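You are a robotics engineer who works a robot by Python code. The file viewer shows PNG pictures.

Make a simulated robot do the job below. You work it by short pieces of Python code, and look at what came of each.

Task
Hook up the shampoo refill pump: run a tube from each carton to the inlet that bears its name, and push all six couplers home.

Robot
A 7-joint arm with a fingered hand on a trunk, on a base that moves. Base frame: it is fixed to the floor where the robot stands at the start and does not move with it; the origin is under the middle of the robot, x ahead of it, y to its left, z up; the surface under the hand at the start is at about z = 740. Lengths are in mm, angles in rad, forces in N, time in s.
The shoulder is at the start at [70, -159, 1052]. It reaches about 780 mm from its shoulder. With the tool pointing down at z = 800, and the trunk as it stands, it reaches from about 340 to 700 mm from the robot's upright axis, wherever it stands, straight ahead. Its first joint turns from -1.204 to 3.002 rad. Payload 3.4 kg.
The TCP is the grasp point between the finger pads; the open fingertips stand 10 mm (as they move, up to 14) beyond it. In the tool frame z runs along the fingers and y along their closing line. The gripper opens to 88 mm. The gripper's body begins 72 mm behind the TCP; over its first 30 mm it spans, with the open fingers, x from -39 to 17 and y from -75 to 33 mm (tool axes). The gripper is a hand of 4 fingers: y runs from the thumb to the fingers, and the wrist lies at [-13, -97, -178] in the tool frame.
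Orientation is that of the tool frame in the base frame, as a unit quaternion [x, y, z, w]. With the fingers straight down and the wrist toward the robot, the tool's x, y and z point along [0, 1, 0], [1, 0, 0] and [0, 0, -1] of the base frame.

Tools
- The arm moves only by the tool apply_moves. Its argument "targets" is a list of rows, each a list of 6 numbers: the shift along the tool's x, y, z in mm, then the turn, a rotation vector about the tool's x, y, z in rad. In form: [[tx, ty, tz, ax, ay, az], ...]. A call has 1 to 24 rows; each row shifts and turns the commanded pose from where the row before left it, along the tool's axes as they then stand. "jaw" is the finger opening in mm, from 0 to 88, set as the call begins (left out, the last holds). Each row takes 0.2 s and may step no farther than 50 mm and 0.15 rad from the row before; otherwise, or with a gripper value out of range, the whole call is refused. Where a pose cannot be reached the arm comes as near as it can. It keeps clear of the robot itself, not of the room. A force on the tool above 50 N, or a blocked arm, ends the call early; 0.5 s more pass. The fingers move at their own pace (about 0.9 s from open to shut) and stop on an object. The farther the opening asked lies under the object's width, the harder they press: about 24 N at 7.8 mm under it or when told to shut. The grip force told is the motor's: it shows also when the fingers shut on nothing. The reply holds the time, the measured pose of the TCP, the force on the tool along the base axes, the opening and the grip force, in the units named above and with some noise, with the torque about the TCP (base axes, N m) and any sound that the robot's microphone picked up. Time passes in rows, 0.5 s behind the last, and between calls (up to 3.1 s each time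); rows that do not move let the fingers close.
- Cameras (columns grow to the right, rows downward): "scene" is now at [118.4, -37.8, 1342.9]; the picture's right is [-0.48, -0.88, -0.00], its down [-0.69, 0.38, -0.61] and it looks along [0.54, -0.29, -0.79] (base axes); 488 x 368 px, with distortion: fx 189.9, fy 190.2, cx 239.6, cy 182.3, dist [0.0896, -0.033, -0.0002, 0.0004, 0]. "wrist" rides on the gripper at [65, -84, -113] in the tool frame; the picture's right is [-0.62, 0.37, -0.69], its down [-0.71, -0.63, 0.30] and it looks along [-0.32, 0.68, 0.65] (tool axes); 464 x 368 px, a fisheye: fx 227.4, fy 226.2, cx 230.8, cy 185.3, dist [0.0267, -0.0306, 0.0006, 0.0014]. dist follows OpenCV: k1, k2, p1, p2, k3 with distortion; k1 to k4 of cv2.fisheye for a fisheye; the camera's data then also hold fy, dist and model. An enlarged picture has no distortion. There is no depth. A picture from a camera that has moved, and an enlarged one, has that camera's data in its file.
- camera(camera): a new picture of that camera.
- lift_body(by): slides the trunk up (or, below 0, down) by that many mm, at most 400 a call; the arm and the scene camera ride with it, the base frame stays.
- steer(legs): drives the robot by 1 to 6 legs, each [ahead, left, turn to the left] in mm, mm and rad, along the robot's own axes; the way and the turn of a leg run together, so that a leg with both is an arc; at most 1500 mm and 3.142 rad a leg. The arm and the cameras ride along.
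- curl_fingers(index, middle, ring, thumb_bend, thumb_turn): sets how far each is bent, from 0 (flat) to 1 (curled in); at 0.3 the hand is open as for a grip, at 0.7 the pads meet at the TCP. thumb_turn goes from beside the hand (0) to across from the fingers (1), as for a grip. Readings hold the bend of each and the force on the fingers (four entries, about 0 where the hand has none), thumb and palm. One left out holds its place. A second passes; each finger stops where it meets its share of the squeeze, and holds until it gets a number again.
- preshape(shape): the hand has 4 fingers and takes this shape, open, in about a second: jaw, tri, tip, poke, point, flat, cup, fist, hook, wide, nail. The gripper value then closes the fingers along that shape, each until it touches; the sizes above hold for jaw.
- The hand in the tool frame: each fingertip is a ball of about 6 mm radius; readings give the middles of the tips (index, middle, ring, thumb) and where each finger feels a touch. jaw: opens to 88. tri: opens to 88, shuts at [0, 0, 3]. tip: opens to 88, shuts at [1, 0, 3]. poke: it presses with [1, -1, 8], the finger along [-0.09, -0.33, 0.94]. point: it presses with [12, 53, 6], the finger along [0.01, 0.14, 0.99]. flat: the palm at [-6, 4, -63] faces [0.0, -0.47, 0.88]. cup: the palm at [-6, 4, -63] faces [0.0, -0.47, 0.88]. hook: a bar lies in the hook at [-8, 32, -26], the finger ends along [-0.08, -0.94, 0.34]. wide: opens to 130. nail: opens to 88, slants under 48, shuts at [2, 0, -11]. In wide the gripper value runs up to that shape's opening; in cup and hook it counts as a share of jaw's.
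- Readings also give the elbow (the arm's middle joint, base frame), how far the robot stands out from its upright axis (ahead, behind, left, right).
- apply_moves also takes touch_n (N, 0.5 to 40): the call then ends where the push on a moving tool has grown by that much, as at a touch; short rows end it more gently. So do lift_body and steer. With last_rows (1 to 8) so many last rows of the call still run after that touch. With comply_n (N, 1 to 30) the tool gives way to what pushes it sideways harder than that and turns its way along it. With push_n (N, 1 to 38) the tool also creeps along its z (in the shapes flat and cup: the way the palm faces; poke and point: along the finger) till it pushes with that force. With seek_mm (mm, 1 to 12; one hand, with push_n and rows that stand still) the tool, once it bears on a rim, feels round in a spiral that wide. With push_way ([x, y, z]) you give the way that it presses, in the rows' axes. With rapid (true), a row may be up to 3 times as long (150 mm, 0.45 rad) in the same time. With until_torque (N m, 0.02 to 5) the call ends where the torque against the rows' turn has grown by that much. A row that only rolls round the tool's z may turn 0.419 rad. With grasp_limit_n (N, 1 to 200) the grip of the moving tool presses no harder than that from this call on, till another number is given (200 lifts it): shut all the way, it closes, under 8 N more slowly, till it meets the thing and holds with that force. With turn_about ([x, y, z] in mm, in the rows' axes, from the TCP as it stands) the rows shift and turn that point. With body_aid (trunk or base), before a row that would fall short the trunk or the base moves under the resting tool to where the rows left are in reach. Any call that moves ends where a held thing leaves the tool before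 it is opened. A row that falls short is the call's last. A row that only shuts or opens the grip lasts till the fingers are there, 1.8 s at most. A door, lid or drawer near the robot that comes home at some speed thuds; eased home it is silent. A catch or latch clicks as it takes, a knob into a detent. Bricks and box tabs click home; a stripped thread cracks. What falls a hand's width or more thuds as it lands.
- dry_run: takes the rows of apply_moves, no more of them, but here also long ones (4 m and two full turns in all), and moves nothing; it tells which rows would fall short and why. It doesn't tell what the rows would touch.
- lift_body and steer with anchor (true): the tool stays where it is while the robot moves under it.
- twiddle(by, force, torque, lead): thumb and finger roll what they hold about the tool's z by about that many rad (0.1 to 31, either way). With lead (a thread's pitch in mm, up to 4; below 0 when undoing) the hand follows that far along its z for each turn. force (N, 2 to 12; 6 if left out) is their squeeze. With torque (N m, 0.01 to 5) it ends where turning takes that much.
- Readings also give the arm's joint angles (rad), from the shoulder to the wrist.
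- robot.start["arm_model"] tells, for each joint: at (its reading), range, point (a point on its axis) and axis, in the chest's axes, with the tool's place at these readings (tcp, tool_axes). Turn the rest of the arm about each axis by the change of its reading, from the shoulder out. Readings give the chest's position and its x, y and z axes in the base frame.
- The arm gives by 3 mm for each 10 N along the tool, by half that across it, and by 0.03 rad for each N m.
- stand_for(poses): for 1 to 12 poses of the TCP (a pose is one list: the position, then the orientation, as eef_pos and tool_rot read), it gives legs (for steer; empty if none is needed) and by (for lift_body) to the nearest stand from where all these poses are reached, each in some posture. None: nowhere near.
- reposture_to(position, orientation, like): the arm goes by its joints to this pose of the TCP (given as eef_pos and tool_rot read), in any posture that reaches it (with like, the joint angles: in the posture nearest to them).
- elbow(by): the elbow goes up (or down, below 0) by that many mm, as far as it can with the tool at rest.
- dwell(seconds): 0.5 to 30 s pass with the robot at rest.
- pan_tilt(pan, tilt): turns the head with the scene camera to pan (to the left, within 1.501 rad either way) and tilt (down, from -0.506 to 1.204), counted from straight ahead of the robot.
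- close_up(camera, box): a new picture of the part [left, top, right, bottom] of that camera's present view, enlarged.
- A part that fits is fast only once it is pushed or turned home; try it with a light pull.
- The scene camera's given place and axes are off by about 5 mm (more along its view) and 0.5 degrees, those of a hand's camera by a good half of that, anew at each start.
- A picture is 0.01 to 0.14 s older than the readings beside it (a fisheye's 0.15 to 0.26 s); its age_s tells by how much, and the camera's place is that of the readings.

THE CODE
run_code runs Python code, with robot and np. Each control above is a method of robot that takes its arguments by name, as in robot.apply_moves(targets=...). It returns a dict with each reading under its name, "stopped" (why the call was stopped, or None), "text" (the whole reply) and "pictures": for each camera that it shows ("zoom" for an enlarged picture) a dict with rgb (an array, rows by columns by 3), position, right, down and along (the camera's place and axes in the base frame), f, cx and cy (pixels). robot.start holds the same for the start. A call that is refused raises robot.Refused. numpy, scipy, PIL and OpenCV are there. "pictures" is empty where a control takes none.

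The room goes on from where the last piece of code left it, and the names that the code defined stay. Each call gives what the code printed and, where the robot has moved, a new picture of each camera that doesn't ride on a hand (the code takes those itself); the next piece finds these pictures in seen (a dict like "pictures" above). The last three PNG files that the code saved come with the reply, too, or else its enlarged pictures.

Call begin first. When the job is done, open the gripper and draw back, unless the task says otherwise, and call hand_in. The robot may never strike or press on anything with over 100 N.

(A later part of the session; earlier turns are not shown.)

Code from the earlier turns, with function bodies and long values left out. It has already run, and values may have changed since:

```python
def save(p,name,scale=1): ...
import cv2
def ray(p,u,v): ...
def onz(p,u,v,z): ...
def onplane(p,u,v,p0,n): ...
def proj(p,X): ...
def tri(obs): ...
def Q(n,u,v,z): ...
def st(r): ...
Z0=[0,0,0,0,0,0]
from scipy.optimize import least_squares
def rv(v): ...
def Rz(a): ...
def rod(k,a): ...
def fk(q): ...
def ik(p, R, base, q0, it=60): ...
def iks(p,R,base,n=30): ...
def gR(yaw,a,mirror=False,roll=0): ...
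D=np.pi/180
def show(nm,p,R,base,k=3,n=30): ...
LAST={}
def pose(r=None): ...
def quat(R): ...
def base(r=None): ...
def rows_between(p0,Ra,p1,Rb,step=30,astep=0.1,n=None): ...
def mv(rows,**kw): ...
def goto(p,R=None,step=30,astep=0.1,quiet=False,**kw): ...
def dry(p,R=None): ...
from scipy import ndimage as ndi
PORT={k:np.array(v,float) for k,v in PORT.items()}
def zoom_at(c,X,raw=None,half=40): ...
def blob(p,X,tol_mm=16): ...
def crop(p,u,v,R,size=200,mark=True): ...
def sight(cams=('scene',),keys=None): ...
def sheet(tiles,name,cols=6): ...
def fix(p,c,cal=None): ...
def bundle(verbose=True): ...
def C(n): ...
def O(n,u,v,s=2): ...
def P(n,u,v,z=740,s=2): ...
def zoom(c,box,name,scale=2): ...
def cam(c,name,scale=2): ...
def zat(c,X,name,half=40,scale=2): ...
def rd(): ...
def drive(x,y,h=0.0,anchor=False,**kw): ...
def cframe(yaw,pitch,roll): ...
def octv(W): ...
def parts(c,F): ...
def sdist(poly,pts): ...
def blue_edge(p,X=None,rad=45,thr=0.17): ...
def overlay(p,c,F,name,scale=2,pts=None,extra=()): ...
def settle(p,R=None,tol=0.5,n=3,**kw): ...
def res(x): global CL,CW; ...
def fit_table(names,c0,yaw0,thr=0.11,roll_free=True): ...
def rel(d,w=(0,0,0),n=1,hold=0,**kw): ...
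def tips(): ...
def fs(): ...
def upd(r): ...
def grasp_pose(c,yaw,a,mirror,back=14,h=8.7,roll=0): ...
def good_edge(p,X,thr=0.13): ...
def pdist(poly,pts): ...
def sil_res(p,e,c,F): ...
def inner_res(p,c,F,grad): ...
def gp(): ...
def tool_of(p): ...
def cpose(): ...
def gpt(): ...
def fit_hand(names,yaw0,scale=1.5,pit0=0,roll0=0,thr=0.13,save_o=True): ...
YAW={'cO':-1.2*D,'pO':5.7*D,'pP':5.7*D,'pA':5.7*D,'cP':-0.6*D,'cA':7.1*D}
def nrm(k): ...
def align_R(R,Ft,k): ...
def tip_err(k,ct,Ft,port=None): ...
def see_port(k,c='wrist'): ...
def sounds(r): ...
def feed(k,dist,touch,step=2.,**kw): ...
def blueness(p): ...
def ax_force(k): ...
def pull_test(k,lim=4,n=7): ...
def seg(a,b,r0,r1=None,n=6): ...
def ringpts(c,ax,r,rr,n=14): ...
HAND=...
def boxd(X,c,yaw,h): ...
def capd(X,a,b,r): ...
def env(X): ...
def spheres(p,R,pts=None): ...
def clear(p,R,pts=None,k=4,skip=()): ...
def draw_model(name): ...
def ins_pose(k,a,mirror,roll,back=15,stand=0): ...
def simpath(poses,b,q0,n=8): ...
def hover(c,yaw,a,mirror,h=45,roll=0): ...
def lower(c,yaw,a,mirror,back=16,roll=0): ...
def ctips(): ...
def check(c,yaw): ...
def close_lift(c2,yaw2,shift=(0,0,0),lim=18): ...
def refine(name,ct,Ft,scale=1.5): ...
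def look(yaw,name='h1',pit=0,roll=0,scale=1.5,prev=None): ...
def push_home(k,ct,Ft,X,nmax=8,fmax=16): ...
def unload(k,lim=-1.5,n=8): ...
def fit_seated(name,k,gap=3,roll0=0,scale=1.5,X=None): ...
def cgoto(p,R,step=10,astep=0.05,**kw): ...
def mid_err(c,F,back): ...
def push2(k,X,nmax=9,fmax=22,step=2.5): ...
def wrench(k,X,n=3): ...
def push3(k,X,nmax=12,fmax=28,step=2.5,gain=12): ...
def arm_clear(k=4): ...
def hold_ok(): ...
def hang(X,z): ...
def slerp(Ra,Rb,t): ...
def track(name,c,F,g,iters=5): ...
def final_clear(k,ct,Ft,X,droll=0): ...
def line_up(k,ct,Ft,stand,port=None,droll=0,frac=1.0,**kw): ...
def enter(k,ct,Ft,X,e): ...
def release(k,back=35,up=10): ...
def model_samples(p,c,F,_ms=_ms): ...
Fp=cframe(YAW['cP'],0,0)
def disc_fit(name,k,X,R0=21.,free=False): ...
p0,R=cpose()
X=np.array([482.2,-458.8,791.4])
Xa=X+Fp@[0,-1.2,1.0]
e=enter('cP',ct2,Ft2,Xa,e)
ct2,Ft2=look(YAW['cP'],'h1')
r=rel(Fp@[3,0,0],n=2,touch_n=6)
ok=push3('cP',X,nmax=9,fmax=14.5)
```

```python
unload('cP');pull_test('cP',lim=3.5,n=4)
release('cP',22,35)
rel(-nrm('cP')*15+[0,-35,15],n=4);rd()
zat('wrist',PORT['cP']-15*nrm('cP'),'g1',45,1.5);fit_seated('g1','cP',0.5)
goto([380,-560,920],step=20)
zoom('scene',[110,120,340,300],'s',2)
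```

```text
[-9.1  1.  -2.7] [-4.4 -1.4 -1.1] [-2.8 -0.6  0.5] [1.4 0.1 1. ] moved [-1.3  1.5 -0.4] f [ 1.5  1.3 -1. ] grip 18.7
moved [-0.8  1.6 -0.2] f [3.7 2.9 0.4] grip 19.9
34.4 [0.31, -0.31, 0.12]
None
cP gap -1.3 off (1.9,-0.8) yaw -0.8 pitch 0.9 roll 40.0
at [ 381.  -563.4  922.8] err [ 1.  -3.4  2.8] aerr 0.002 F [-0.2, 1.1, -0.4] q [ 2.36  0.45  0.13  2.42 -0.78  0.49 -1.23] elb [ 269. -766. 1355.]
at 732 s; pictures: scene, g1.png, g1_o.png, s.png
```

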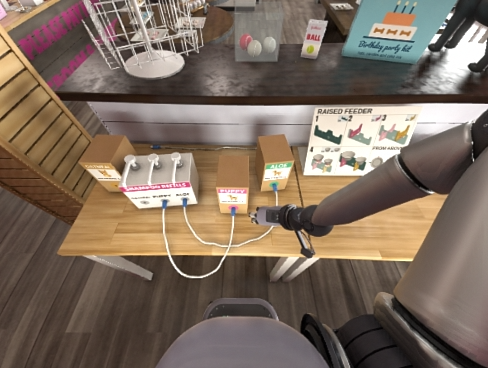

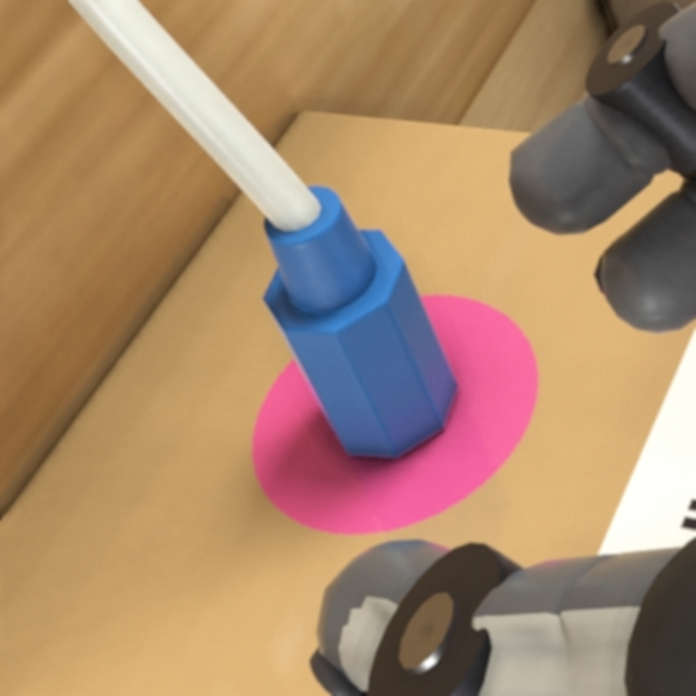

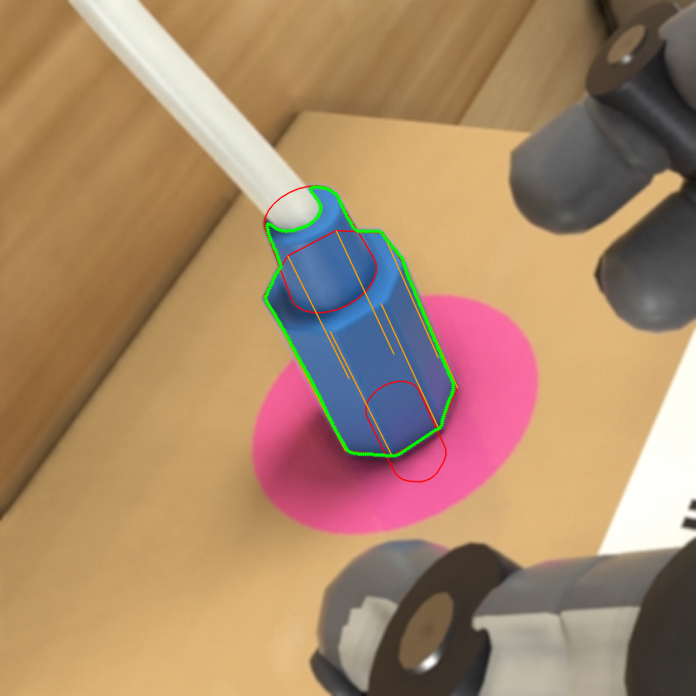

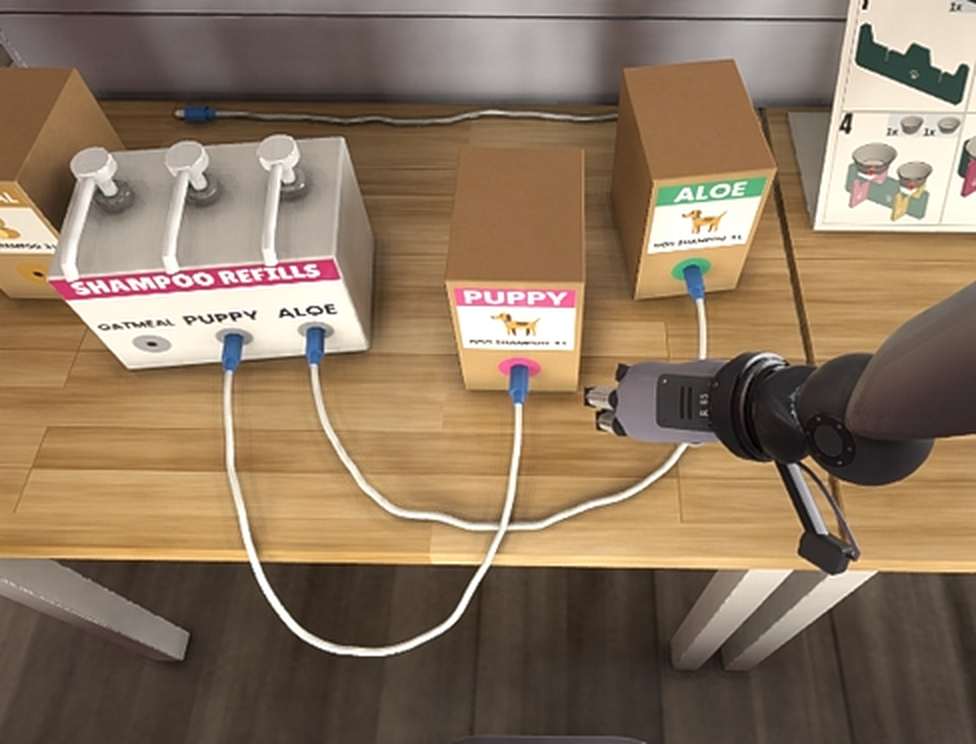

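```python
def in_robot(n,b):
    p=dict(C(n));Rb=Rz(b[2]);p['position']=Rb.T@(p['position']-[b[0],b[1],0])
    for k in('right','down','along'):p[k]=Rb.T@p[k]
    return p
s1=in_robot('self1',(-60.5,-129.4,-0.008));sv=in_robot('sv0',(0.5,-1.1,0));cc=in_robot('c2',(0,-305.2,-0.004))
es,_=tri([(s1,167,235.5),(sv,353/1.5,473/1.5)]);print('estop',es,_)
led,_=tri([(s1,131,176.5),(cc,58.5,351.5)]);print('led',led,_)
h=led[2]
for nm,uv in dict(footR_out=(311,336),footR_in=(333,368),footL_in=(353,403),footL_out=(367,432),baseR=(300,307),baseL=(350,497)).items(): print(nm,onz(s1,uv[0]/2,uv[1]/2,h).round())
print('base front corner',onz(cc,149/2,665/2,h).round(),onz(cc,40/2,560/2,h).round(),onz(cc,100/2,610/2,h).round())
for uv in ((500,200),(522,245),(560,305)):
    o,d=ray(s1,uv[0]/2,uv[1]/2);print([ (o+d*(x-o[0])/d[0]).round().tolist() for x in (-120,-60)])
print('loop',[P('s',u,v,738).round().tolist() for u,v in((255,560),(290,622),(330,648),(375,653),(450,620))])
print('leg',P('s',170,660,0),P('s',188,655,0))
```

```text
estop [ 66.402 148.135 241.772] [0.3, 0.3]
led [  63.562 -150.907  242.488] [3.5, 3.5]
footR_out [ -68. -132.  242.]
footR_in [-75. -43. 242.]
footL_in [-72.  50. 242.]
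footL_out [-63. 124. 242.]
baseR [ -82. -205.  242.]
baseL [ 70. 215. 242.]
base front corner [ 193. -170.  242.] [218. 142. 242.] [228. -19. 242.]
[[-120.0, -138.0, 787.0], [-60.0, -128.0, 817.0]]
[[-120.0, -58.0, 780.0], [-60.0, -55.0, 810.0]]
[[-120.0, 55.0, 787.0], [-60.0, 48.0, 817.0]]
loop [[315.0, -223.0, 738.0], [263.0, -265.0, 738.0], [243.0, -303.0, 738.0], [239.0, -342.0, 738.0], [266.0, -403.0, 738.0]]
leg [342.566 145.485   0.   ] [350.429 117.33    0.   ]
at 732 s; pictures: none, as the robot has not moved
```

```python
bC=(280,-145,0.0,1200)
HAND['fing']=np.vstack([np.vstack([seg([x,20,-68],[x,38,-32],9,8),seg([x,38,-32],[x,31,-10],8,7,4)]) for x in (0,)])
HAND_TIP=dict(HAND)
def best_q(p,R,b,seeds):
    out=[]
    for q0 in seeds:
        q,e,pts=ik(p,R,b,q0)
        if e<2e-3: out.append((clear(p,R,pts,2,skip=[(a,'table') for a in('fing','thumb','ring')]),q.round(2).tolist(),pts[3].round().tolist()))
    return max(out) if out else None
seeds=[[1.6,0,0.2,1.3,.5,.8,-.3],[1.6,-.2,0,1.3,.5,.8,-.3],[1.5,.2,.5,1.3,.5,.8,-.3]]
for x in (820,830,840):
  for a in (35,42,50):
    for ro in (0,6,10):
        pg,Rg=grasp_pose(np.array([x,-19,749.]),90*D,a*D,False,16,roll=ro*D);print(x,a,ro,best_q(pg,Rg,bC,seeds))
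```

```text
820 35 0 ([(4, 'fore', 'pump'), (17, 'cam', 'cO')], [1.4, -0.02, 0.54, 1.15, -0.27, 0.39, 0.25], [621.0, -283.0, 1130.0])
820 35 6 ([(18, 'cam', 'cO'), (18, 'fore', 'pump')], [1.4, 0.0, 0.6, 1.11, -0.16, 0.24, 0.13], [621.0, -288.0, 1129.0])
820 35 10 ([(21, 'cam', 'cO'), (25, 'fing', 'wall')], [1.4, -0.0, 0.6, 1.07, -0.04, 0.14, 0.04], [621.0, -287.0, 1129.0])
820 42 0 ([(-8, 'fore', 'pump'), (12, 'fore', 'spout')], [1.32, 0.07, 0.65, 1.12, -0.58, 0.39, 0.44], [615.0, -306.0, 1108.0])
820 42 6 ([(4, 'fore', 'pump'), (17, 'fore', 'spout')], [1.29, 0.12, 0.77, 1.08, -0.49, 0.22, 0.3], [613.0, -316.0, 1103.0])
820 42 10 ([(12, 'fore', 'pump'), (21, 'fore', 'spout')], [1.28, 0.12, 0.81, 1.05, -0.37, 0.13, 0.19], [613.0, -317.0, 1102.0])
820 50 0 ([(-20, 'fore', 'pump'), (-4, 'fore', 'spout')], [1.21, 0.14, 0.77, 1.05, -0.97, 0.4, 0.74], [605.0, -322.0, 1084.0])
820 50 6 ([(-18, 'fore', 'pump'), (-5, 'fore', 'spout')], [1.12, 0.22, 1.04, 1.03, -1.0, 0.17, 0.59], [594.0, -341.0, 1066.0])
820 50 10 ([(-13, 'fore', 'pump'), (-3, 'fore', 'spout')], [1.09, 0.24, 1.14, 1.01, -0.83, 0.06, 0.38], [590.0, -344.0, 1060.0])
830 35 0 ([(9, 'fore', 'pump'), (17, 'cam', 'cO')], [1.38, -0.02, 0.56, 1.1, -0.28, 0.35, 0.23], [620.0, -283.0, 1124.0])
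830 35 6 ([(16, 'fing', 'wall'), (21, 'cam', 'cO')], [1.37, 0.0, 0.62, 1.05, -0.15, 0.2, 0.1], [619.0, -287.0, 1123.0])
830 35 10 ([(15, 'fing', 'wall'), (24, 'palm', 'wall')], [1.38, -0.01, 0.61, 1.0, -0.02, 0.1, 0.02], [620.0, -283.0, 1124.0])
830 42 0 ([(-2, 'fore', 'pump'), (12, 'fore', 'spout')], [1.29, 0.08, 0.7, 1.06, -0.62, 0.34, 0.43], [613.0, -307.0, 1102.0])
830 42 6 ([(10, 'fore', 'pump'), (16, 'fing', 'wall')], [1.26, 0.12, 0.82, 1.02, -0.5, 0.17, 0.27], [610.0, -315.0, 1096.0])
830 42 10 ([(15, 'fing', 'wall'), (17, 'fore', 'pump')], [1.26, 0.11, 0.84, 0.98, -0.36, 0.08, 0.15], [610.0, -313.0, 1096.0])
830 50 0 ([(-18, 'fore', 'pump'), (-4, 'fore', 'spout')], [1.18, 0.14, 0.83, 0.99, -1.06, 0.35, 0.78], [601.0, -322.0, 1076.0])
830 50 6 ([(-18, 'fore', 'pump'), (-8, 'fore', 'spout')], [1.05, 0.23, 1.2, 0.96, -1.1, 0.08, 0.55], [585.0, -341.0, 1052.0])
830 50 10 ([(-11, 'fore', 'pump'), (-4, 'fore', 'spout')], [1.05, 0.22, 1.23, 0.94, -0.48, -0.01, -0.04], [586.0, -339.0, 1053.0])
840 35 0 ([(9, 'fing', 'wall'), (15, 'fore', 'pump')], [1.36, -0.01, 0.59, 1.04, -0.29, 0.3, 0.21], [618.0, -283.0, 1118.0])
840 35 6 ([(6, 'fing', 'wall'), (18, 'palm', 'wall')], [1.35, -0.0, 0.64, 0.98, -0.14, 0.15, 0.07], [618.0, -285.0, 1117.0])
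840 35 10 ([(5, 'fing', 'wall'), (14, 'palm', 'wall')], [1.36, -0.03, 0.61, 0.93, 0.01, 0.05, -0.01], [618.0, -279.0, 1119.0])
840 42 0 ([(3, 'fore', 'pump'), (9, 'fing', 'wall')], [1.26, 0.09, 0.76, 1.0, -0.66, 0.29, 0.43], [610.0, -307.0, 1094.0])
840 42 6 ([(6, 'fing', 'wall'), (12, 'fore', 'pump')], [1.23, 0.11, 0.88, 0.95, -0.51, 0.12, 0.23], [607.0, -313.0, 1089.0])
840 42 10 ([(5, 'fing', 'wall'), (15, 'palm', 'wall')], [1.23, 0.1, 0.89, 0.91, -0.05, 0.03, -0.2], [608.0, -310.0, 1089.0])
840 50 0 ([(-16, 'fore', 'pump'), (-5, 'fore', 'spout')], [1.14, 0.14, 0.91, 0.92, -1.2, 0.29, 0.85], [597.0, -321.0, 1068.0])
840 50 6 ([(-17, 'fore', 'pump'), (-11, 'fore', 'spout')], [0.97, 0.22, 1.37, 0.89, -0.71, -0.01, 0.01], [577.0, -337.0, 1038.0])
840 50 10 ([(-6, 'fore', 'pump'), (-2, 'fore', 'spout')], [1.03, 0.19, 1.26, 0.86, -0.45, -0.06, -0.09], [585.0, -330.0, 1050.0])
at 732 s; pictures: none, as the robot has not moved
```

```python
for x in (815,825):
  for yw in (105,120):
    for a in (20,30):
        pg,Rg=grasp_pose(np.array([x,-22,749.]),yw*D,a*D,False,16,roll=4*D);print(x,yw,a,best_q(pg,Rg,bC,seeds))
HAND['fing']=np.vstack([seg([7,22,-68],[11,46,-30],9,8),seg([11,46,-30],[12,53,4],7.5,6,5)])
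HAND['ring']=np.vstack([seg([-24,18,-66],[-22,22,-22],8),seg([-9,18,-66],[-9,24,-20],8)])
HAND_PT=dict(HAND)
PTIP=np.array([12,53,6.])
def pt_pose(x,y,z,yw,a,ro):
    R=gR(yw*D,a*D,False,ro*D);return np.array([x,y,z])-R@PTIP,R
for yw in (90,105,120):
  for a in (12,22):
    for ro in (0,8):
        print(yw,a,ro,'start',best_q(*pt_pose(884,-30,749,yw,a,ro),bC,seeds))
    for ro in (8,16):
        print(yw,a,ro,'   end',best_q(*pt_pose(832,-30,749,yw,a,ro),bC,seeds))
```

```text
815 105 20 ([(4, 'cam', 'cO'), (15, 'strut', 'cO')], [1.49, -0.14, 0.43, 1.05, 0.11, 0.09, -0.26], [622.0, -252.0, 1151.0])
815 105 30 ([(25, 'fing', 'wall'), (28, 'cam', 'cO')], [1.34, 0.07, 0.74, 1.01, -0.11, 0.02, -0.33], [618.0, -302.0, 1115.0])
815 120 20 ([(17, 'palm', 'wall'), (22, 'ring', 'wall')], [1.38, -0.06, 0.6, 0.86, -0.03, -0.17, -0.53], [618.0, -269.0, 1124.0])
815 120 30 ([(12, 'palm', 'wall'), (18, 'ring', 'wall')], [1.21, 0.05, 0.95, 0.72, -0.3, -0.35, -0.52], [606.0, -294.0, 1085.0])
825 105 20 ([(5, 'cam', 'cO'), (15, 'strut', 'cO')], [1.47, -0.16, 0.41, 0.98, 0.03, 0.05, -0.16], [620.0, -248.0, 1146.0])
825 105 30 ([(15, 'fing', 'wall'), (18, 'palm', 'wall')], [1.32, 0.05, 0.76, 0.94, -0.28, -0.03, -0.17], [616.0, -298.0, 1110.0])
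825 120 20 ([(7, 'palm', 'wall'), (12, 'ring', 'wall')], [1.35, -0.09, 0.59, 0.77, -0.0, -0.23, -0.55], [615.0, -263.0, 1117.0])
825 120 30 ([(2, 'palm', 'wall'), (8, 'ring', 'wall')], [1.18, 0.0, 0.96, 0.6, -0.27, -0.42, -0.55], [602.0, -281.0, 1078.0])
90 12 0 start ([(-17, 'cam', 'cO'), (-11, 'strut', 'cO')], [1.55, -0.38, 0.19, 1.09, 0.78, 0.31, -0.45], [607.0, -194.0, 1168.0])
90 12 8 start ([(3, 'cam', 'cO'), (6, 'fing', 'wall')], [1.57, -0.38, 0.16, 1.01, 1.64, 0.17, -1.27], [607.0, -195.0, 1172.0])
90 12 8    end ([(-32, 'cam', 'cO'), (-22, 'strut', 'cO')], [1.68, -0.38, 0.24, 1.31, 0.86, 0.28, -0.47], [608.0, -193.0, 1200.0])
90 12 16    end ([(-26, 'cam', 'cO'), (-18, 'strut', 'cO')], [1.67, -0.3, 0.32, 1.22, 1.69, 0.23, -1.38], [615.0, -211.0, 1198.0])
90 22 0 start ([(-8, 'cam', 'cO'), (2, 'strut', 'cO')], [1.5, -0.22, 0.33, 1.12, 0.25, 0.34, -0.07], [618.0, -234.0, 1156.0])
90 22 8 start ([(6, 'cam', 'cO'), (6, 'fing', 'wall')], [1.54, -0.24, 0.3, 1.06, 0.61, 0.13, -0.34], [619.0, -230.0, 1164.0])
90 22 8    end ([(-7, 'cam', 'cO'), (2, 'strut', 'cO')], [1.62, -0.21, 0.35, 1.35, 0.33, 0.32, -0.06], [622.0, -235.0, 1187.0])
90 22 16    end ([(-8, 'cam', 'cO'), (2, 'strut', 'cO')], [1.66, -0.26, 0.28, 1.27, 0.57, 0.09, -0.18], [619.0, -223.0, 1196.0])
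105 12 0 start ([(6, 'cam', 'cO'), (6, 'fing', 'wall')], [1.54, -0.24, 0.26, 1.07, 0.16, 0.18, -0.21], [618.0, -229.0, 1163.0])
105 12 8 start ([(4, 'fing', 'wall'), (9, 'cam', 'cO')], [1.56, -0.34, 0.11, 0.97, 0.44, -0.08, -0.31], [612.0, -208.0, 1168.0])
105 12 8    end ([(2, 'cam', 'cO'), (12, 'strut', 'cO')], [1.67, -0.29, 0.24, 1.28, 0.29, 0.15, -0.22], [617.0, -216.0, 1198.0])
105 12 16    end None
105 22 0 start ([(6, 'fing', 'wall'), (18, 'palm', 'wall')], [1.43, -0.03, 0.53, 1.03, -0.29, 0.13, -0.03], [623.0, -281.0, 1137.0])
105 22 8 start ([(3, 'fing', 'wall'), (9, 'palm', 'wall')], [1.48, -0.12, 0.39, 0.94, 0.41, -0.09, -0.51], [622.0, -258.0, 1149.0])
105 22 8    end ([(25, 'cam', 'cO'), (31, 'fore', 'pump')], [1.57, -0.07, 0.43, 1.27, -0.08, 0.14, -0.06], [628.0, -272.0, 1175.0])
105 22 16    end ([(18, 'cam', 'cO'), (29, 'strut', 'cO')], [1.62, -0.18, 0.3, 1.17, 0.61, -0.1, -0.54], [624.0, -245.0, 1186.0])
120 12 0 start ([(5, 'palm', 'wall'), (6, 'fing', 'wall')], [1.43, -0.03, 0.54, 0.94, -0.06, -0.04, -0.57], [622.0, -279.0, 1137.0])
120 12 8 start ([(-4, 'palm', 'wall'), (1, 'ring', 'wall')], [1.48, -0.22, 0.22, 0.81, 0.38, -0.27, -0.64], [618.0, -236.0, 1148.0])
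120 12 8    end ([(35, 'cam', 'cO'), (35, 'cam', 'pump')], [1.6, -0.12, 0.38, 1.19, 0.21, -0.01, -0.6], [626.0, -258.0, 1182.0])
120 12 16    end ([(23, 'cam', 'cO'), (33, 'strut', 'cO')], [1.63, -0.33, 0.1, 1.06, 0.61, -0.28, -0.67], [614.0, -209.0, 1188.0])
120 22 0 start ([(-1, 'palm', 'wall'), (3, 'fing', 'wall')], [1.25, 0.11, 0.91, 0.8, -0.38, -0.23, -0.53], [610.0, -310.0, 1096.0])
120 22 8 start ([(-9, 'palm', 'wall'), (-3, 'ring', 'wall')], [1.35, -0.07, 0.53, 0.67, 0.09, -0.4, -0.58], [616.0, -270.0, 1116.0])
120 22 8    end ([(43, 'palm', 'wall'), (46, 'cam', 'pump')], [1.48, 0.06, 0.6, 1.11, -0.06, -0.13, -0.5], [626.0, -303.0, 1151.0])
120 22 16    end ([(35, 'palm', 'wall'), (42, 'ring', 'wall')], [1.55, -0.13, 0.33, 0.99, 0.34, -0.34, -0.57], [625.0, -257.0, 1166.0])
at 732 s; pictures: none, as the robot has not moved
```

```python
goto([430,-520,1060],gR(60*D,-10*D),step=25,astep=0.08)
Rp=gR(105*D,22*D);goto([440,-520,1090],Rp,step=25,astep=0.08)
upd(robot.preshape(shape='point'));print(LAST['fingertips'])
print(LAST['trunk travel left (down, up)'])
upd(robot.lift_body(by=max(1,LAST['trunk travel left (down, up)'][1]-12)));rd()
drive(0,-150)
drive(200,-150)
robot.pan_tilt(pan=0,tilt=1.2);cam('scene','s',2)
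```

```text
at [ 395.4 -549.3  957. ] err [ -34.6  -29.3 -103. ] aerr 1.514 F [0.2, 1.3, 0.4] q [ 2.46  0.23  0.27  2.51 -0.08  0.73 -1.09] elb [ 264. -702. 1395.]
at [ 440.1 -520.8 1091. ] err [ 0.1 -0.8  1. ] aerr 0.006 F [-0.5, -0.2, -0.1] q [ 2.83  0.34  0.27  2.23  0.49 -0.09 -0.56] elb [ 178. -735. 1444.]
[[11.6, 55.9, -0.6], [-9.2, -6.5, -46.0], [-22.1, -7.4, -50.9], [15.2, 28.3, -23.0]]
[-820.0, 20.0]
base [   1.5   -146.1     -0.009 1203.7  ] tcp [443.1, -178.9, 1096.8]
base [ 195.2 -148.6   -0.  1203.9] tcp [635.7, -178.4, 1097.7]
at 748 s; pictures: scene, s.png
```

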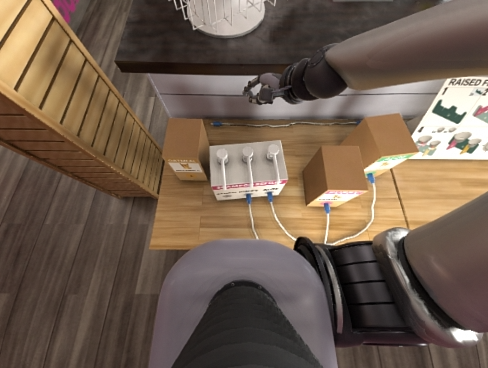

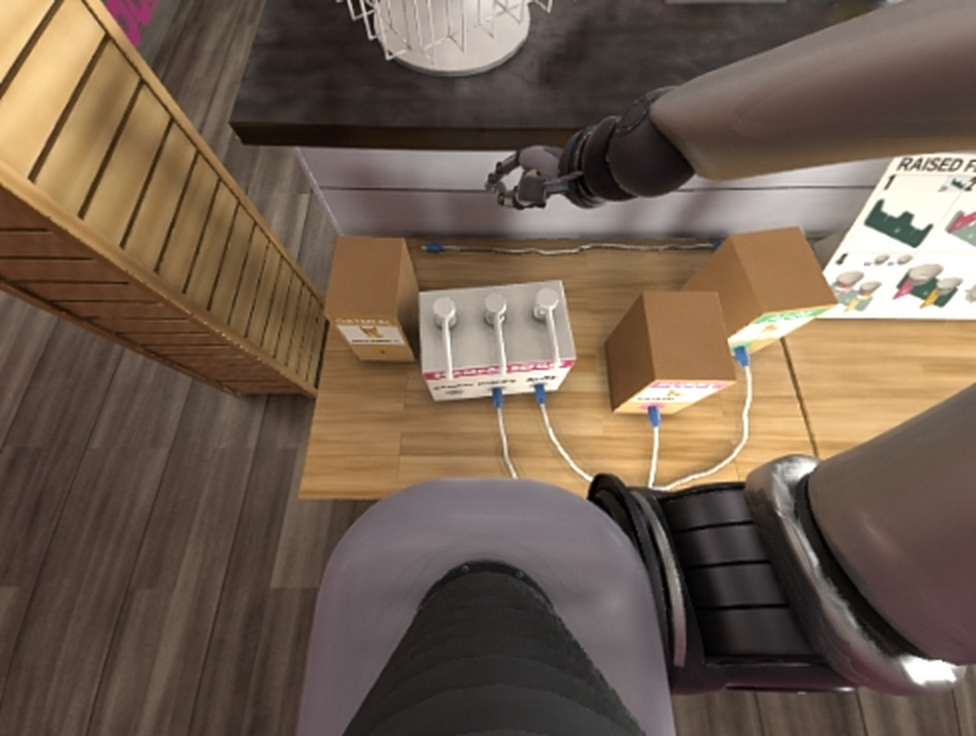

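```python
r=upd(robot.steer(legs=[[92,0,0.05]],touch_n=5));print(r['stopped']);rd();print(base(),LAST['eef_pos'],LAST['fingertips'])
PTIP=np.array(LAST['fingertips'][0])
way=[pt_pose(780,-110,1000,105,22,4),pt_pose(800,-70,900,105,22,4),pt_pose(845,-32,800,105,22,2)]
simpath(way+[pt_pose(884,-30,749,105,22,0),pt_pose(832,-30,749,108,22,6)],base(),LAST['joint angles'],n=5)
for p,R in way:
    r=goto(p,R,step=12,astep=0.05,touch_n=4);print(arm_clear(3))
    if r['stopped']: break
rd();cam('wrist','w',2)
```

```text
None
(287.8, -146.9, 0.050322952768960906, 1203.3) [729.6, -152.8, 1097.4] [[11.6, 52.6, -0.2], [-7.2, -6.2, -47.9], [-22.1, -8.5, -52.1], [15.2, 26.3, -22.9]]
  e0.000 m0.21 q6min0.03 [ 2.46  0.35  0.39  2.18  0.39  0.18 -0.5 ] elb [ 557. -378. 1394.] wr [ 669. -232. 1166.] (63, 'fing', 'counter')
  e0.000 m0.37 q6min0.23 [ 2.03  0.29  0.52  1.95  0.28  0.35 -0.51] elb [ 624. -353. 1302.] wr [ 689. -192. 1066.] (59, 'fing', 'counter')
  e0.000 m0.55 q6min0.32 [ 1.62  0.15  0.61  1.48  0.17  0.32 -0.51] elb [ 646. -314. 1194.] wr [ 729. -155.  961.] (28, 'cam', 'cO')
  e0.000 m0.50 q6min0.18 [ 1.38  0.1   0.67  1.09  0.06  0.18 -0.53] elb [ 636. -298. 1127.] wr [ 763. -155.  905.] (6, 'fing', 'wall')
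  e0.000 m0.51 q6min0.19 [ 1.49  0.11  0.59  1.32  0.13  0.2  -0.52] elb [ 643. -301. 1158.] wr [ 734. -156.  919.] (17, 'fing', 'wall')
at [ 731.9 -134.   999.1] err [ 0.1 -0.  -0. ] aerr 0.001 F [0.0, -0.7, -0.2] q [ 2.46  0.35  0.39  2.19  0.37  0.18 -0.48] elb [ 558. -374. 1397.]
[(63, 'fing', 'counter'), (72, 'palm', 'counter'), (77, 'ring', 'counter')]
at [753.  -95.6 900.4] err [ 1.2 -1.6  1.3] aerr 0.003 F [-0.1, 0.3, 0.6] q [ 2.04  0.27  0.51  1.95  0.26  0.35 -0.47] elb [ 623. -348. 1306.]
[(62, 'thumb', 'pump'), (68, 'palm', 'counter'), (71, 'fing', 'counter')]
at [793.5 -53.9 796.2] err [-3.3  2.1 -1.1] aerr 0.004 F [-0.1, -0.5, -0.6] q [ 1.63  0.13  0.58  1.49  0.15  0.32 -0.46] elb [ 646. -311. 1198.]
[(26, 'cam', 'cO'), (37, 'strut', 'cO'), (39, 'cam', 'pump')]
at 766 s; pictures: scene, w.png
```

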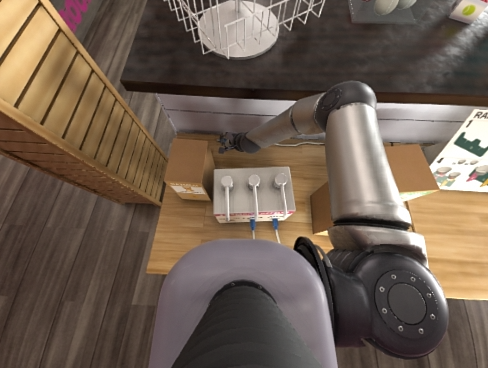

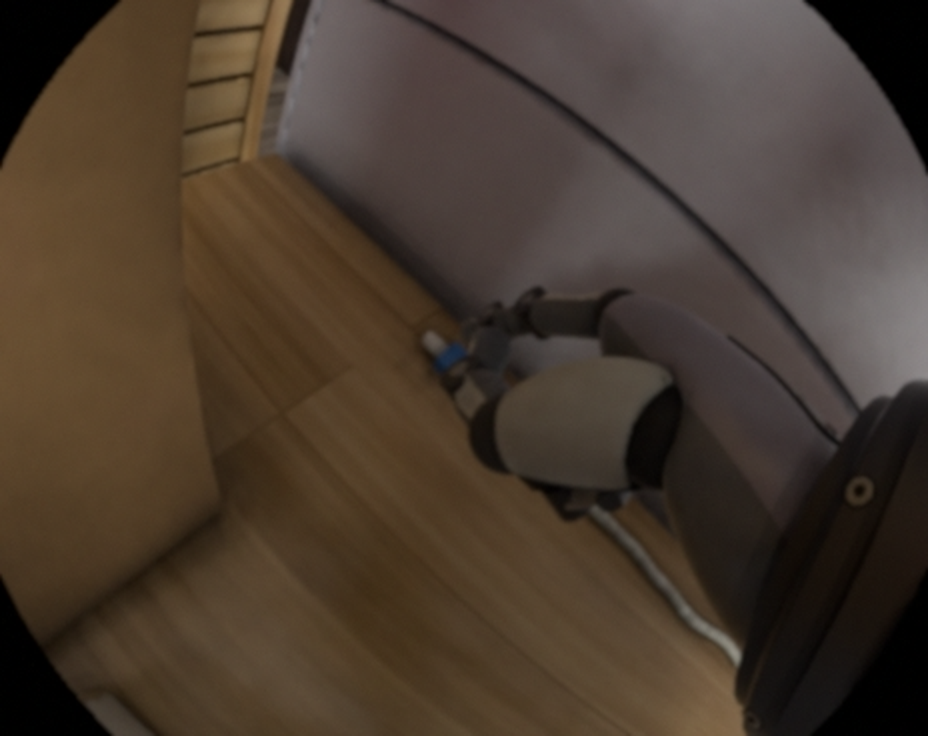

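```python
zat('wrist',[870,-10,749],'g1',45,2)
print('wall foot',[P('w',u,v).round().tolist() for u,v in((285,160),(350,222),(420,285),(455,320),(660,520))])
print('tube',[P('w',u,v,743).round().tolist() for u,v in((600,515),(640,560),(690,615),(735,655))])
print('oat corner',P('w',220,512),P('w',50,643),'pump',P('w',105,695,908))
```

```text
wall foot [[900.0, 168.0, 740.0], [899.0, 91.0, 740.0], [901.0, 27.0, 740.0], [900.0, -3.0, 740.0], [902.0, -174.0, 740.0]]
tube [[869.0, -136.0, 743.0], [866.0, -171.0, 743.0], [863.0, -222.0, 743.0], [865.0, -275.0, 743.0]]
oat corner [735.922 -11.068 740.   ] [640.038  -9.461 740.   ] pump [711.128 -54.855 908.   ]
at 766 s; pictures: g1.png
```

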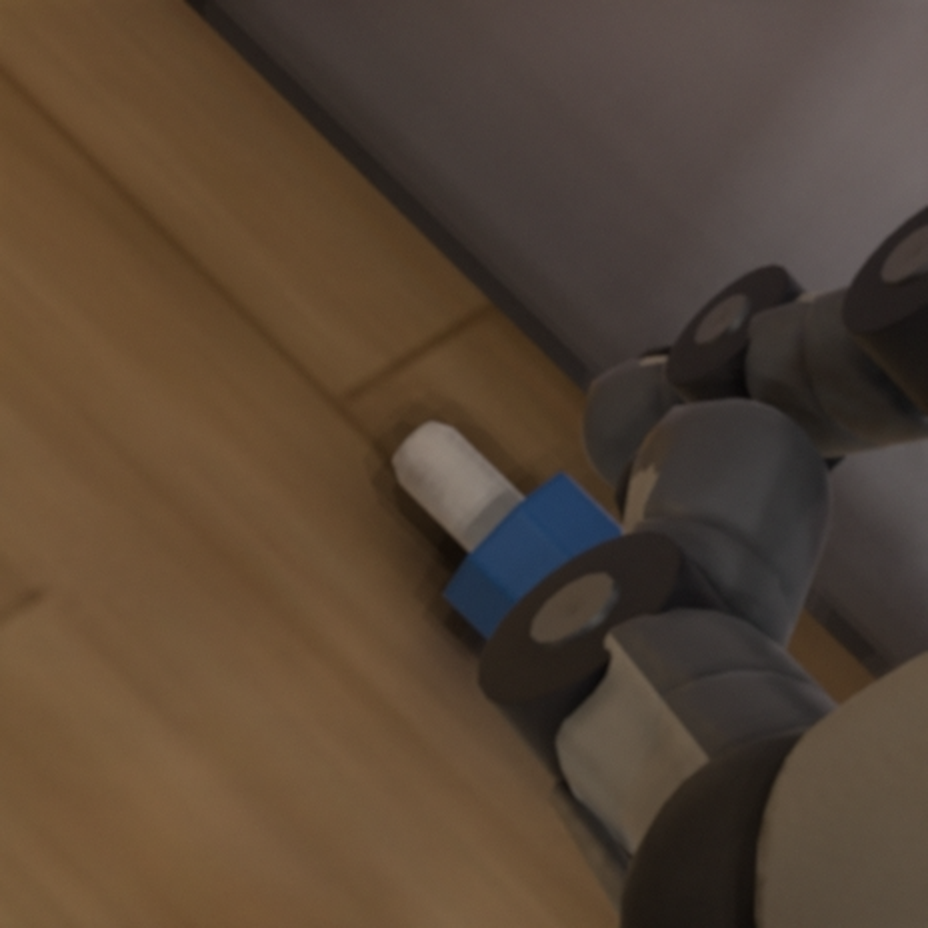

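```python
print('tip',P('g1',412,442,748.7),'face',P('g1',500,530,748.7),'edge',P('g1',490,307),P('g1',200,10),'wallfoot',P('g1',505,292))
cf=P('g1',500,530,748.7)
p,R=pt_pose(884.5,cf[1]-11,772,103,22,0);cgoto(p,R,step=6,touch_n=2);print(ctips()[0],arm_clear(3),LAST['finger forces'])
e=ctips()[0]-[885,cf[1]-11,772]
r=rel(np.array([0,0,-27])-e*[.8,.8,1],n=9,touch_n=1.5);print(r['stopped'],r['ft_force']);rd();fs();print(ctips()[0],arm_clear(3))
zat('wrist',[870,-20,749],'g1',60,1.5)
```

```text
tip [867.982  -4.315 748.7  ] face [867.928 -17.525 748.7  ] edge [898.768   6.464 740.   ] [900.363  57.636 740.   ] wallfoot [902.283   7.017 740.   ]
err [-0.1  0.  -1.4] F [-0.41, -0.19, -0.39]
[884.241 -28.221 770.573] [(5, 'fing', 'wall'), (18, 'palm', 'wall'), (21, 'fing', 'table')] [0.0, 0.0, 0.0, 0.0, 0.0, 0.0]
None [-0.1, -0.4, 0.0]
tcp [838.7, -50.5, 740.7] F [0.05, 0.12, 0.13] open 0.0 grip 0.0 ff [0.1, 0.0, 0.0, 0.1, 0.1, 0.0] tips [[11.6, 52.6, -0.2], [-7.2, -6.2, -47.9], [-22.1, -8.5, -52.1], [15.2, 26.3, -22.9]] touch None
[886.379 -28.765 745.299] [(-5, 'fing', 'table'), (3, 'fing', 'wall'), (5, 'ring', 'table')]
at 772 s; pictures: scene, g1.png
```

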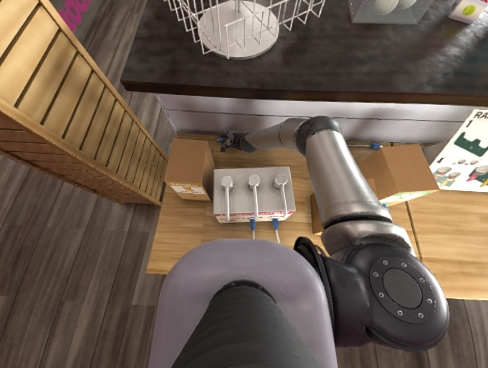

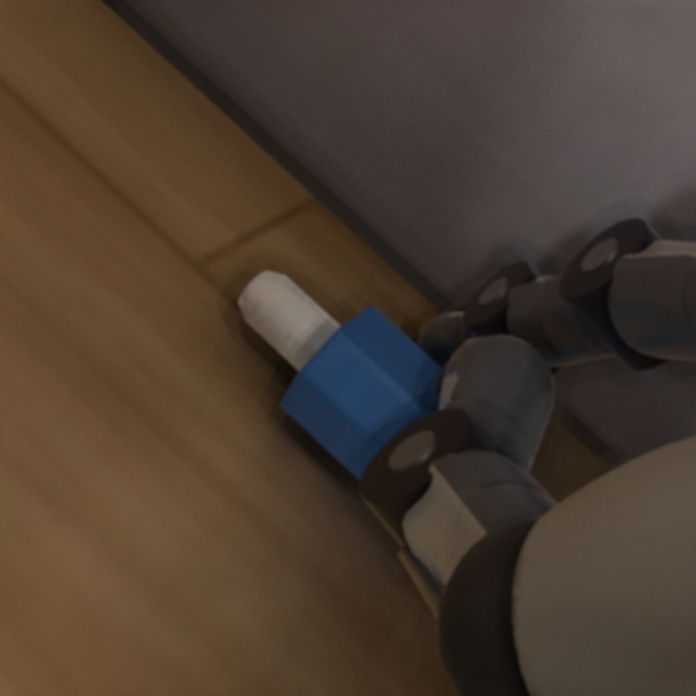

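```python
p,R=pt_pose(852,cf[1]-12,747.5,106,22,5);cgoto(p,R,step=4,astep=0.02,touch_n=3);print(ctips()[0],arm_clear(4),LAST['finger forces'])
zat('wrist',[840,-25,749],'g1',70,1.5)
```

```text
err [ 0.9  1.  -0. ] F [0.1, -0.12, 0.23]
[852.986 -28.798 747.691] [(-2, 'fing', 'table'), (10, 'ring', 'table'), (16, 'thumb', 'table'), (25, 'cam', 'cO')] [0.1, 0.0, 0.0, 0.0, 0.1, 0.1]
at 775 s; pictures: scene, g1.png
```

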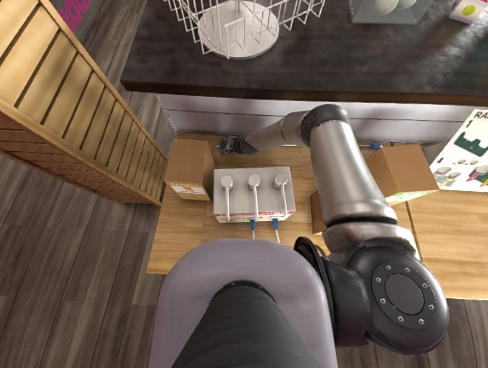

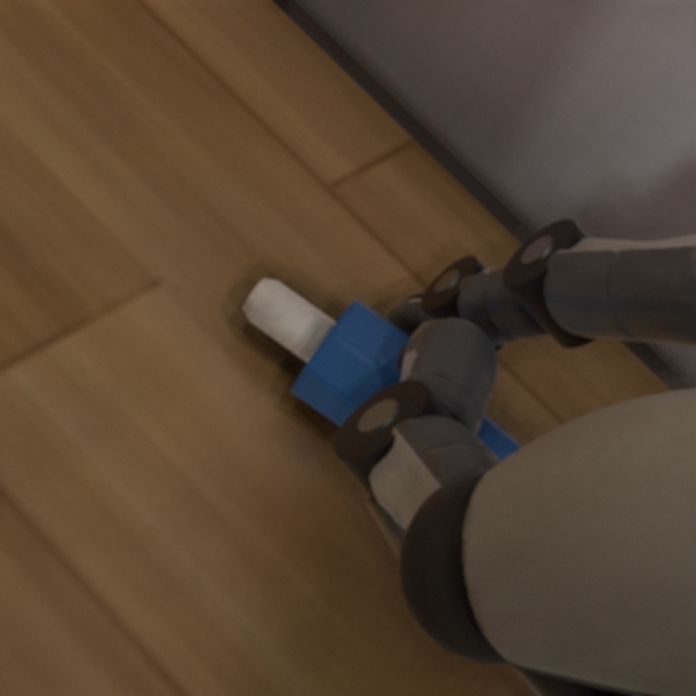

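```python
t=P('g1',255,297,748.7,1.5);f_=P('g1',325,345,748.7,1.5);print(t,f_,np.arctan2(*(t-f_)[[1,0]])/D)
p,R=pt_pose(828,cf[1]-18,747.5,110,23,9);print(clear(p,R,ik(p,R,base(),LAST['joint angles'])[2],5))
cgoto(p,R,step=4,astep=0.02,touch_n=3);print(ctips()[0],arm_clear(5),LAST['finger forces'])
r=rel([22,-10,45],n=6,touch_n=3);print(r['stopped']);rd()
zat('wrist',[820,-30,749],'g1',70,1.5)
```

```text
[834.135  -7.896 748.7  ] [837.554 -21.062 748.7  ] 104.55540094542555
[(-2, 'fing', 'table'), (11, 'ring', 'table'), (21, 'thumb', 'table'), (34, 'fore', 'pump'), (37, 'cam', 'pump')]
err [-0.8 -0.3  1.3] F [-0.02, 0.36, -0.01]
[827.152 -35.69  748.868] [(-3, 'fing', 'table'), (10, 'ring', 'table'), (20, 'thumb', 'table'), (35, 'fore', 'pump'), (38, 'cam', 'pump')] [0.1, 0.0, 0.0, 0.0, 0.1, 0.0]
None
at 780 s; pictures: scene, g1.png
```

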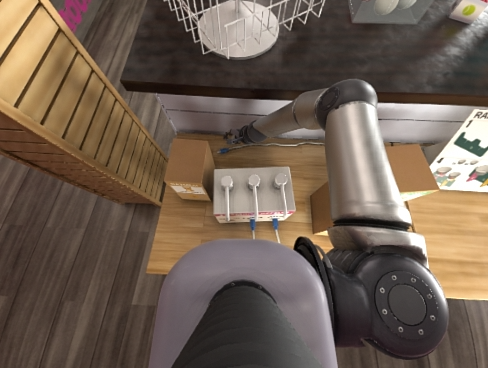

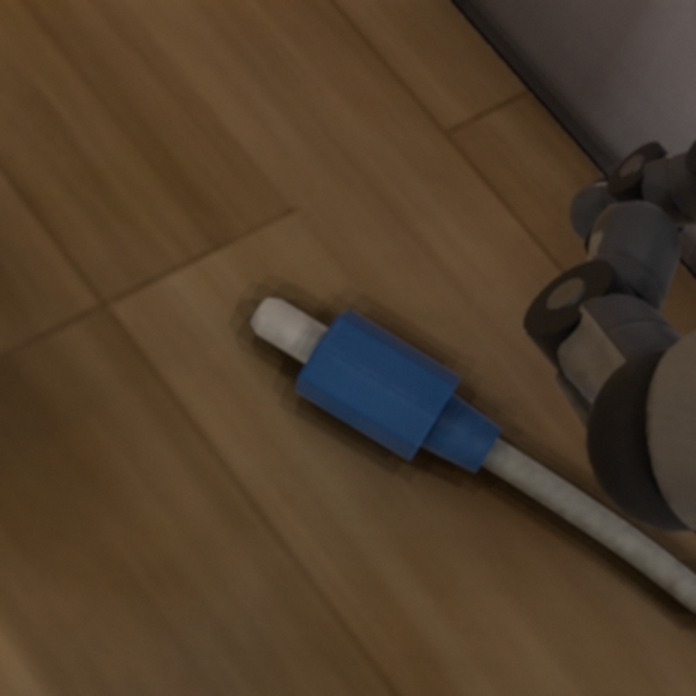

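```python
t=P('g1',258,317,748.7,1.5);f_=P('g1',322,350,748.7,1.5);c,yaw=fit_table(['g1'],f_,np.arctan2(*(t-f_)[[1,0]]))
HAND=dict(HAND_TIP);print(pose()[0])
upd(robot.preshape(shape='tip'));mv([Z0]*4,jaw=30);rd()
for a in (24,28,32):
    for ro in (0,4):
        pg,Rg=grasp_pose(c,yaw,a*D,False,14,roll=ro*D);q,e,pts=ik(pg,Rg,base(),LAST['joint angles']);print(a,ro,q.round(2),clear(pg,Rg,pts,4,skip=[(x,'table') for x in('fing','thumb','ring')]))
```

```text
fit c [811.  -26.1 748.7] yaw/roll deg [111.6  20.3] median|r| 0.35
[804.3 -73.3 794.7]
24 0 [ 1.36  0.14  0.75  1.13 -0.06  0.12 -0.56] [(29, 'cam', 'cO'), (30, 'fing', 'wall'), (31, 'palm', 'wall'), (35, 'fore', 'pump')]
24 4 [ 1.4   0.08  0.65  1.08  0.03  0.04 -0.51] [(25, 'cam', 'cO'), (27, 'palm', 'wall'), (28, 'fing', 'wall'), (32, 'ring', 'wall')]
28 0 [ 1.29  0.2   0.87  1.1  -0.11  0.06 -0.6 ] [(29, 'fing', 'wall'), (29, 'palm', 'wall'), (31, 'fore', 'pump'), (34, 'ring', 'wall')]
28 4 [ 1.34  0.14  0.76  1.05 -0.02 -0.01 -0.54] [(26, 'palm', 'wall'), (28, 'fing', 'wall'), (31, 'ring', 'wall'), (34, 'cam', 'cO')]
32 0 [ 1.21  0.25  0.99  1.06 -0.16 -0.01 -0.64] [(24, 'fore', 'pump'), (28, 'palm', 'wall'), (29, 'fing', 'wall'), (32, 'fore', 'spout')]
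32 4 [ 1.28  0.19  0.87  1.02 -0.06 -0.07 -0.58] [(25, 'palm', 'wall'), (27, 'fing', 'wall'), (30, 'ring', 'wall'), (37, 'fore', 'pump')]
at 784 s; pictures: scene, g1_o.png
```

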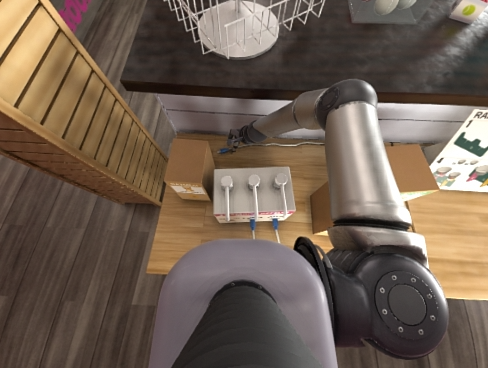

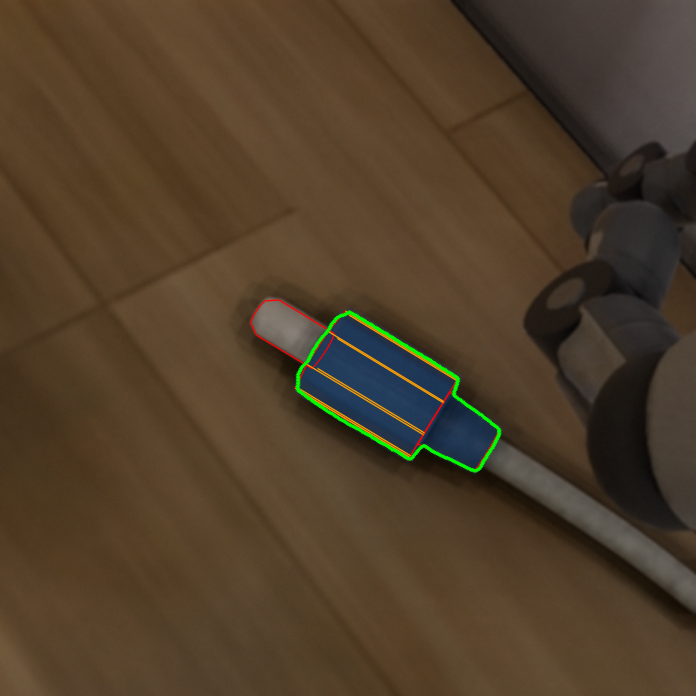

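```python
import inspect
print(c,yaw/D if abs(yaw)<7 else yaw)
print(pose(),base())
```

```text
[811.044 -26.115 748.7  ] 111.58456568953827
(array([804.2, -73.3, 794.6]), array([[-0.262,  0.926, -0.271],
       [ 0.884,  0.343,  0.318],
       [ 0.388, -0.157, -0.908]])) (287.9, -147.3, 0.050322952768960906, 1204.3)
at 784 s; pictures: none, as the robot has not moved
```

```python
cam('scene','s1'); cam('wrist','w1')
```

```text
at 784 s; pictures: s1.png, w1.png
```

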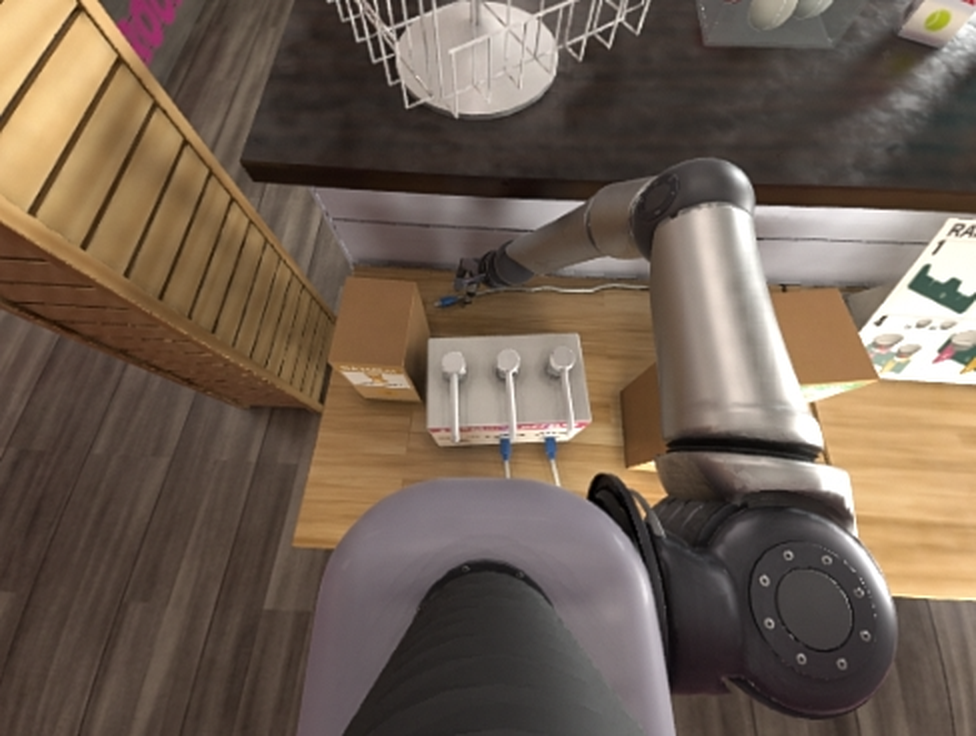

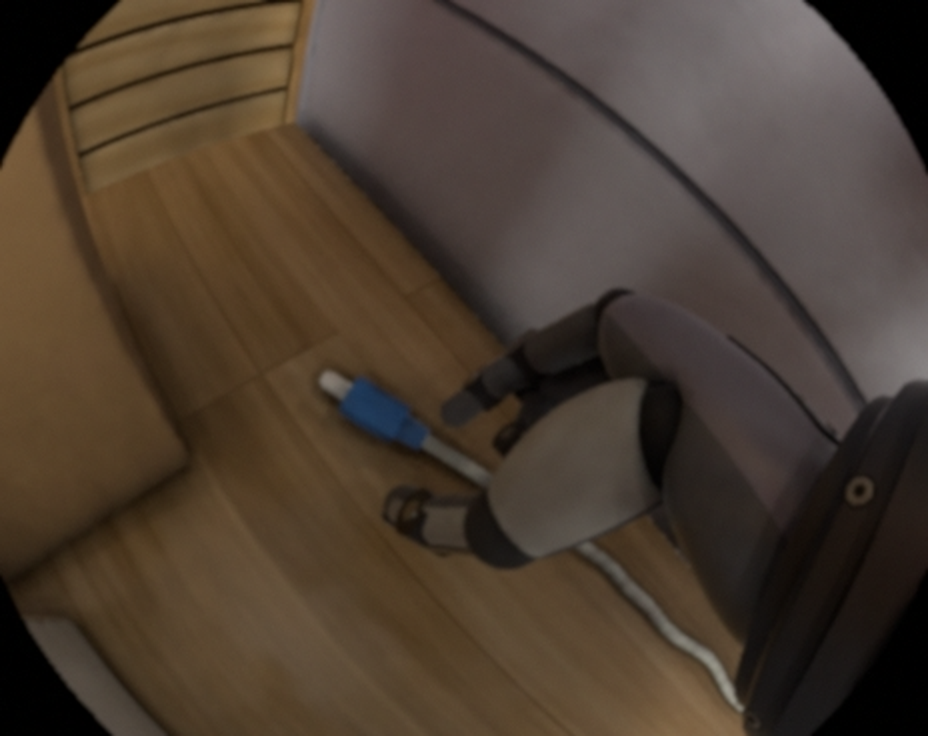

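```python
zat('wrist',c,'g1',60,1);c1,yaw1=fit_table(['g1'],c,yaw*(D if abs(yaw)>7 else 1))
print(c1,yaw1/D,yaw)
pg,Rg=grasp_pose(c1,yaw1,25*D,False,14)
print(pg)
simpath([(pg+[0,0,30],Rg),(pg+[0,0,14],Rg),(pg,Rg)],base(),LAST['joint angles'])
```

```text
fit c [811.  -26.2 748.7] yaw/roll deg [111.5   7.7] median|r| 0.08
[811.039 -26.225 748.7  ] 111.52834386261097 1.9475180656903395
[817.572 -40.061 751.419]
  e0.001 m0.53 q6min0.05 [ 1.46  0.17  0.72  1.25 -0.03  0.13 -0.53] elb [ 641. -317. 1153.] wr [ 759. -156.  937.] (30, 'fing', 'wall')
  e0.000 m0.57 q6min0.12 [ 1.4   0.17  0.75  1.18 -0.06  0.12 -0.54] elb [ 638. -315. 1137.] wr [ 759. -156.  921.] (30, 'fing', 'wall')
  e0.000 m0.56 q6min0.11 [ 1.34  0.16  0.78  1.12 -0.08  0.11 -0.55] elb [ 634. -313. 1122.] wr [ 759. -156.  907.] (30, 'fing', 'wall')
at 784 s; pictures: g1.png, g1_o.png
```

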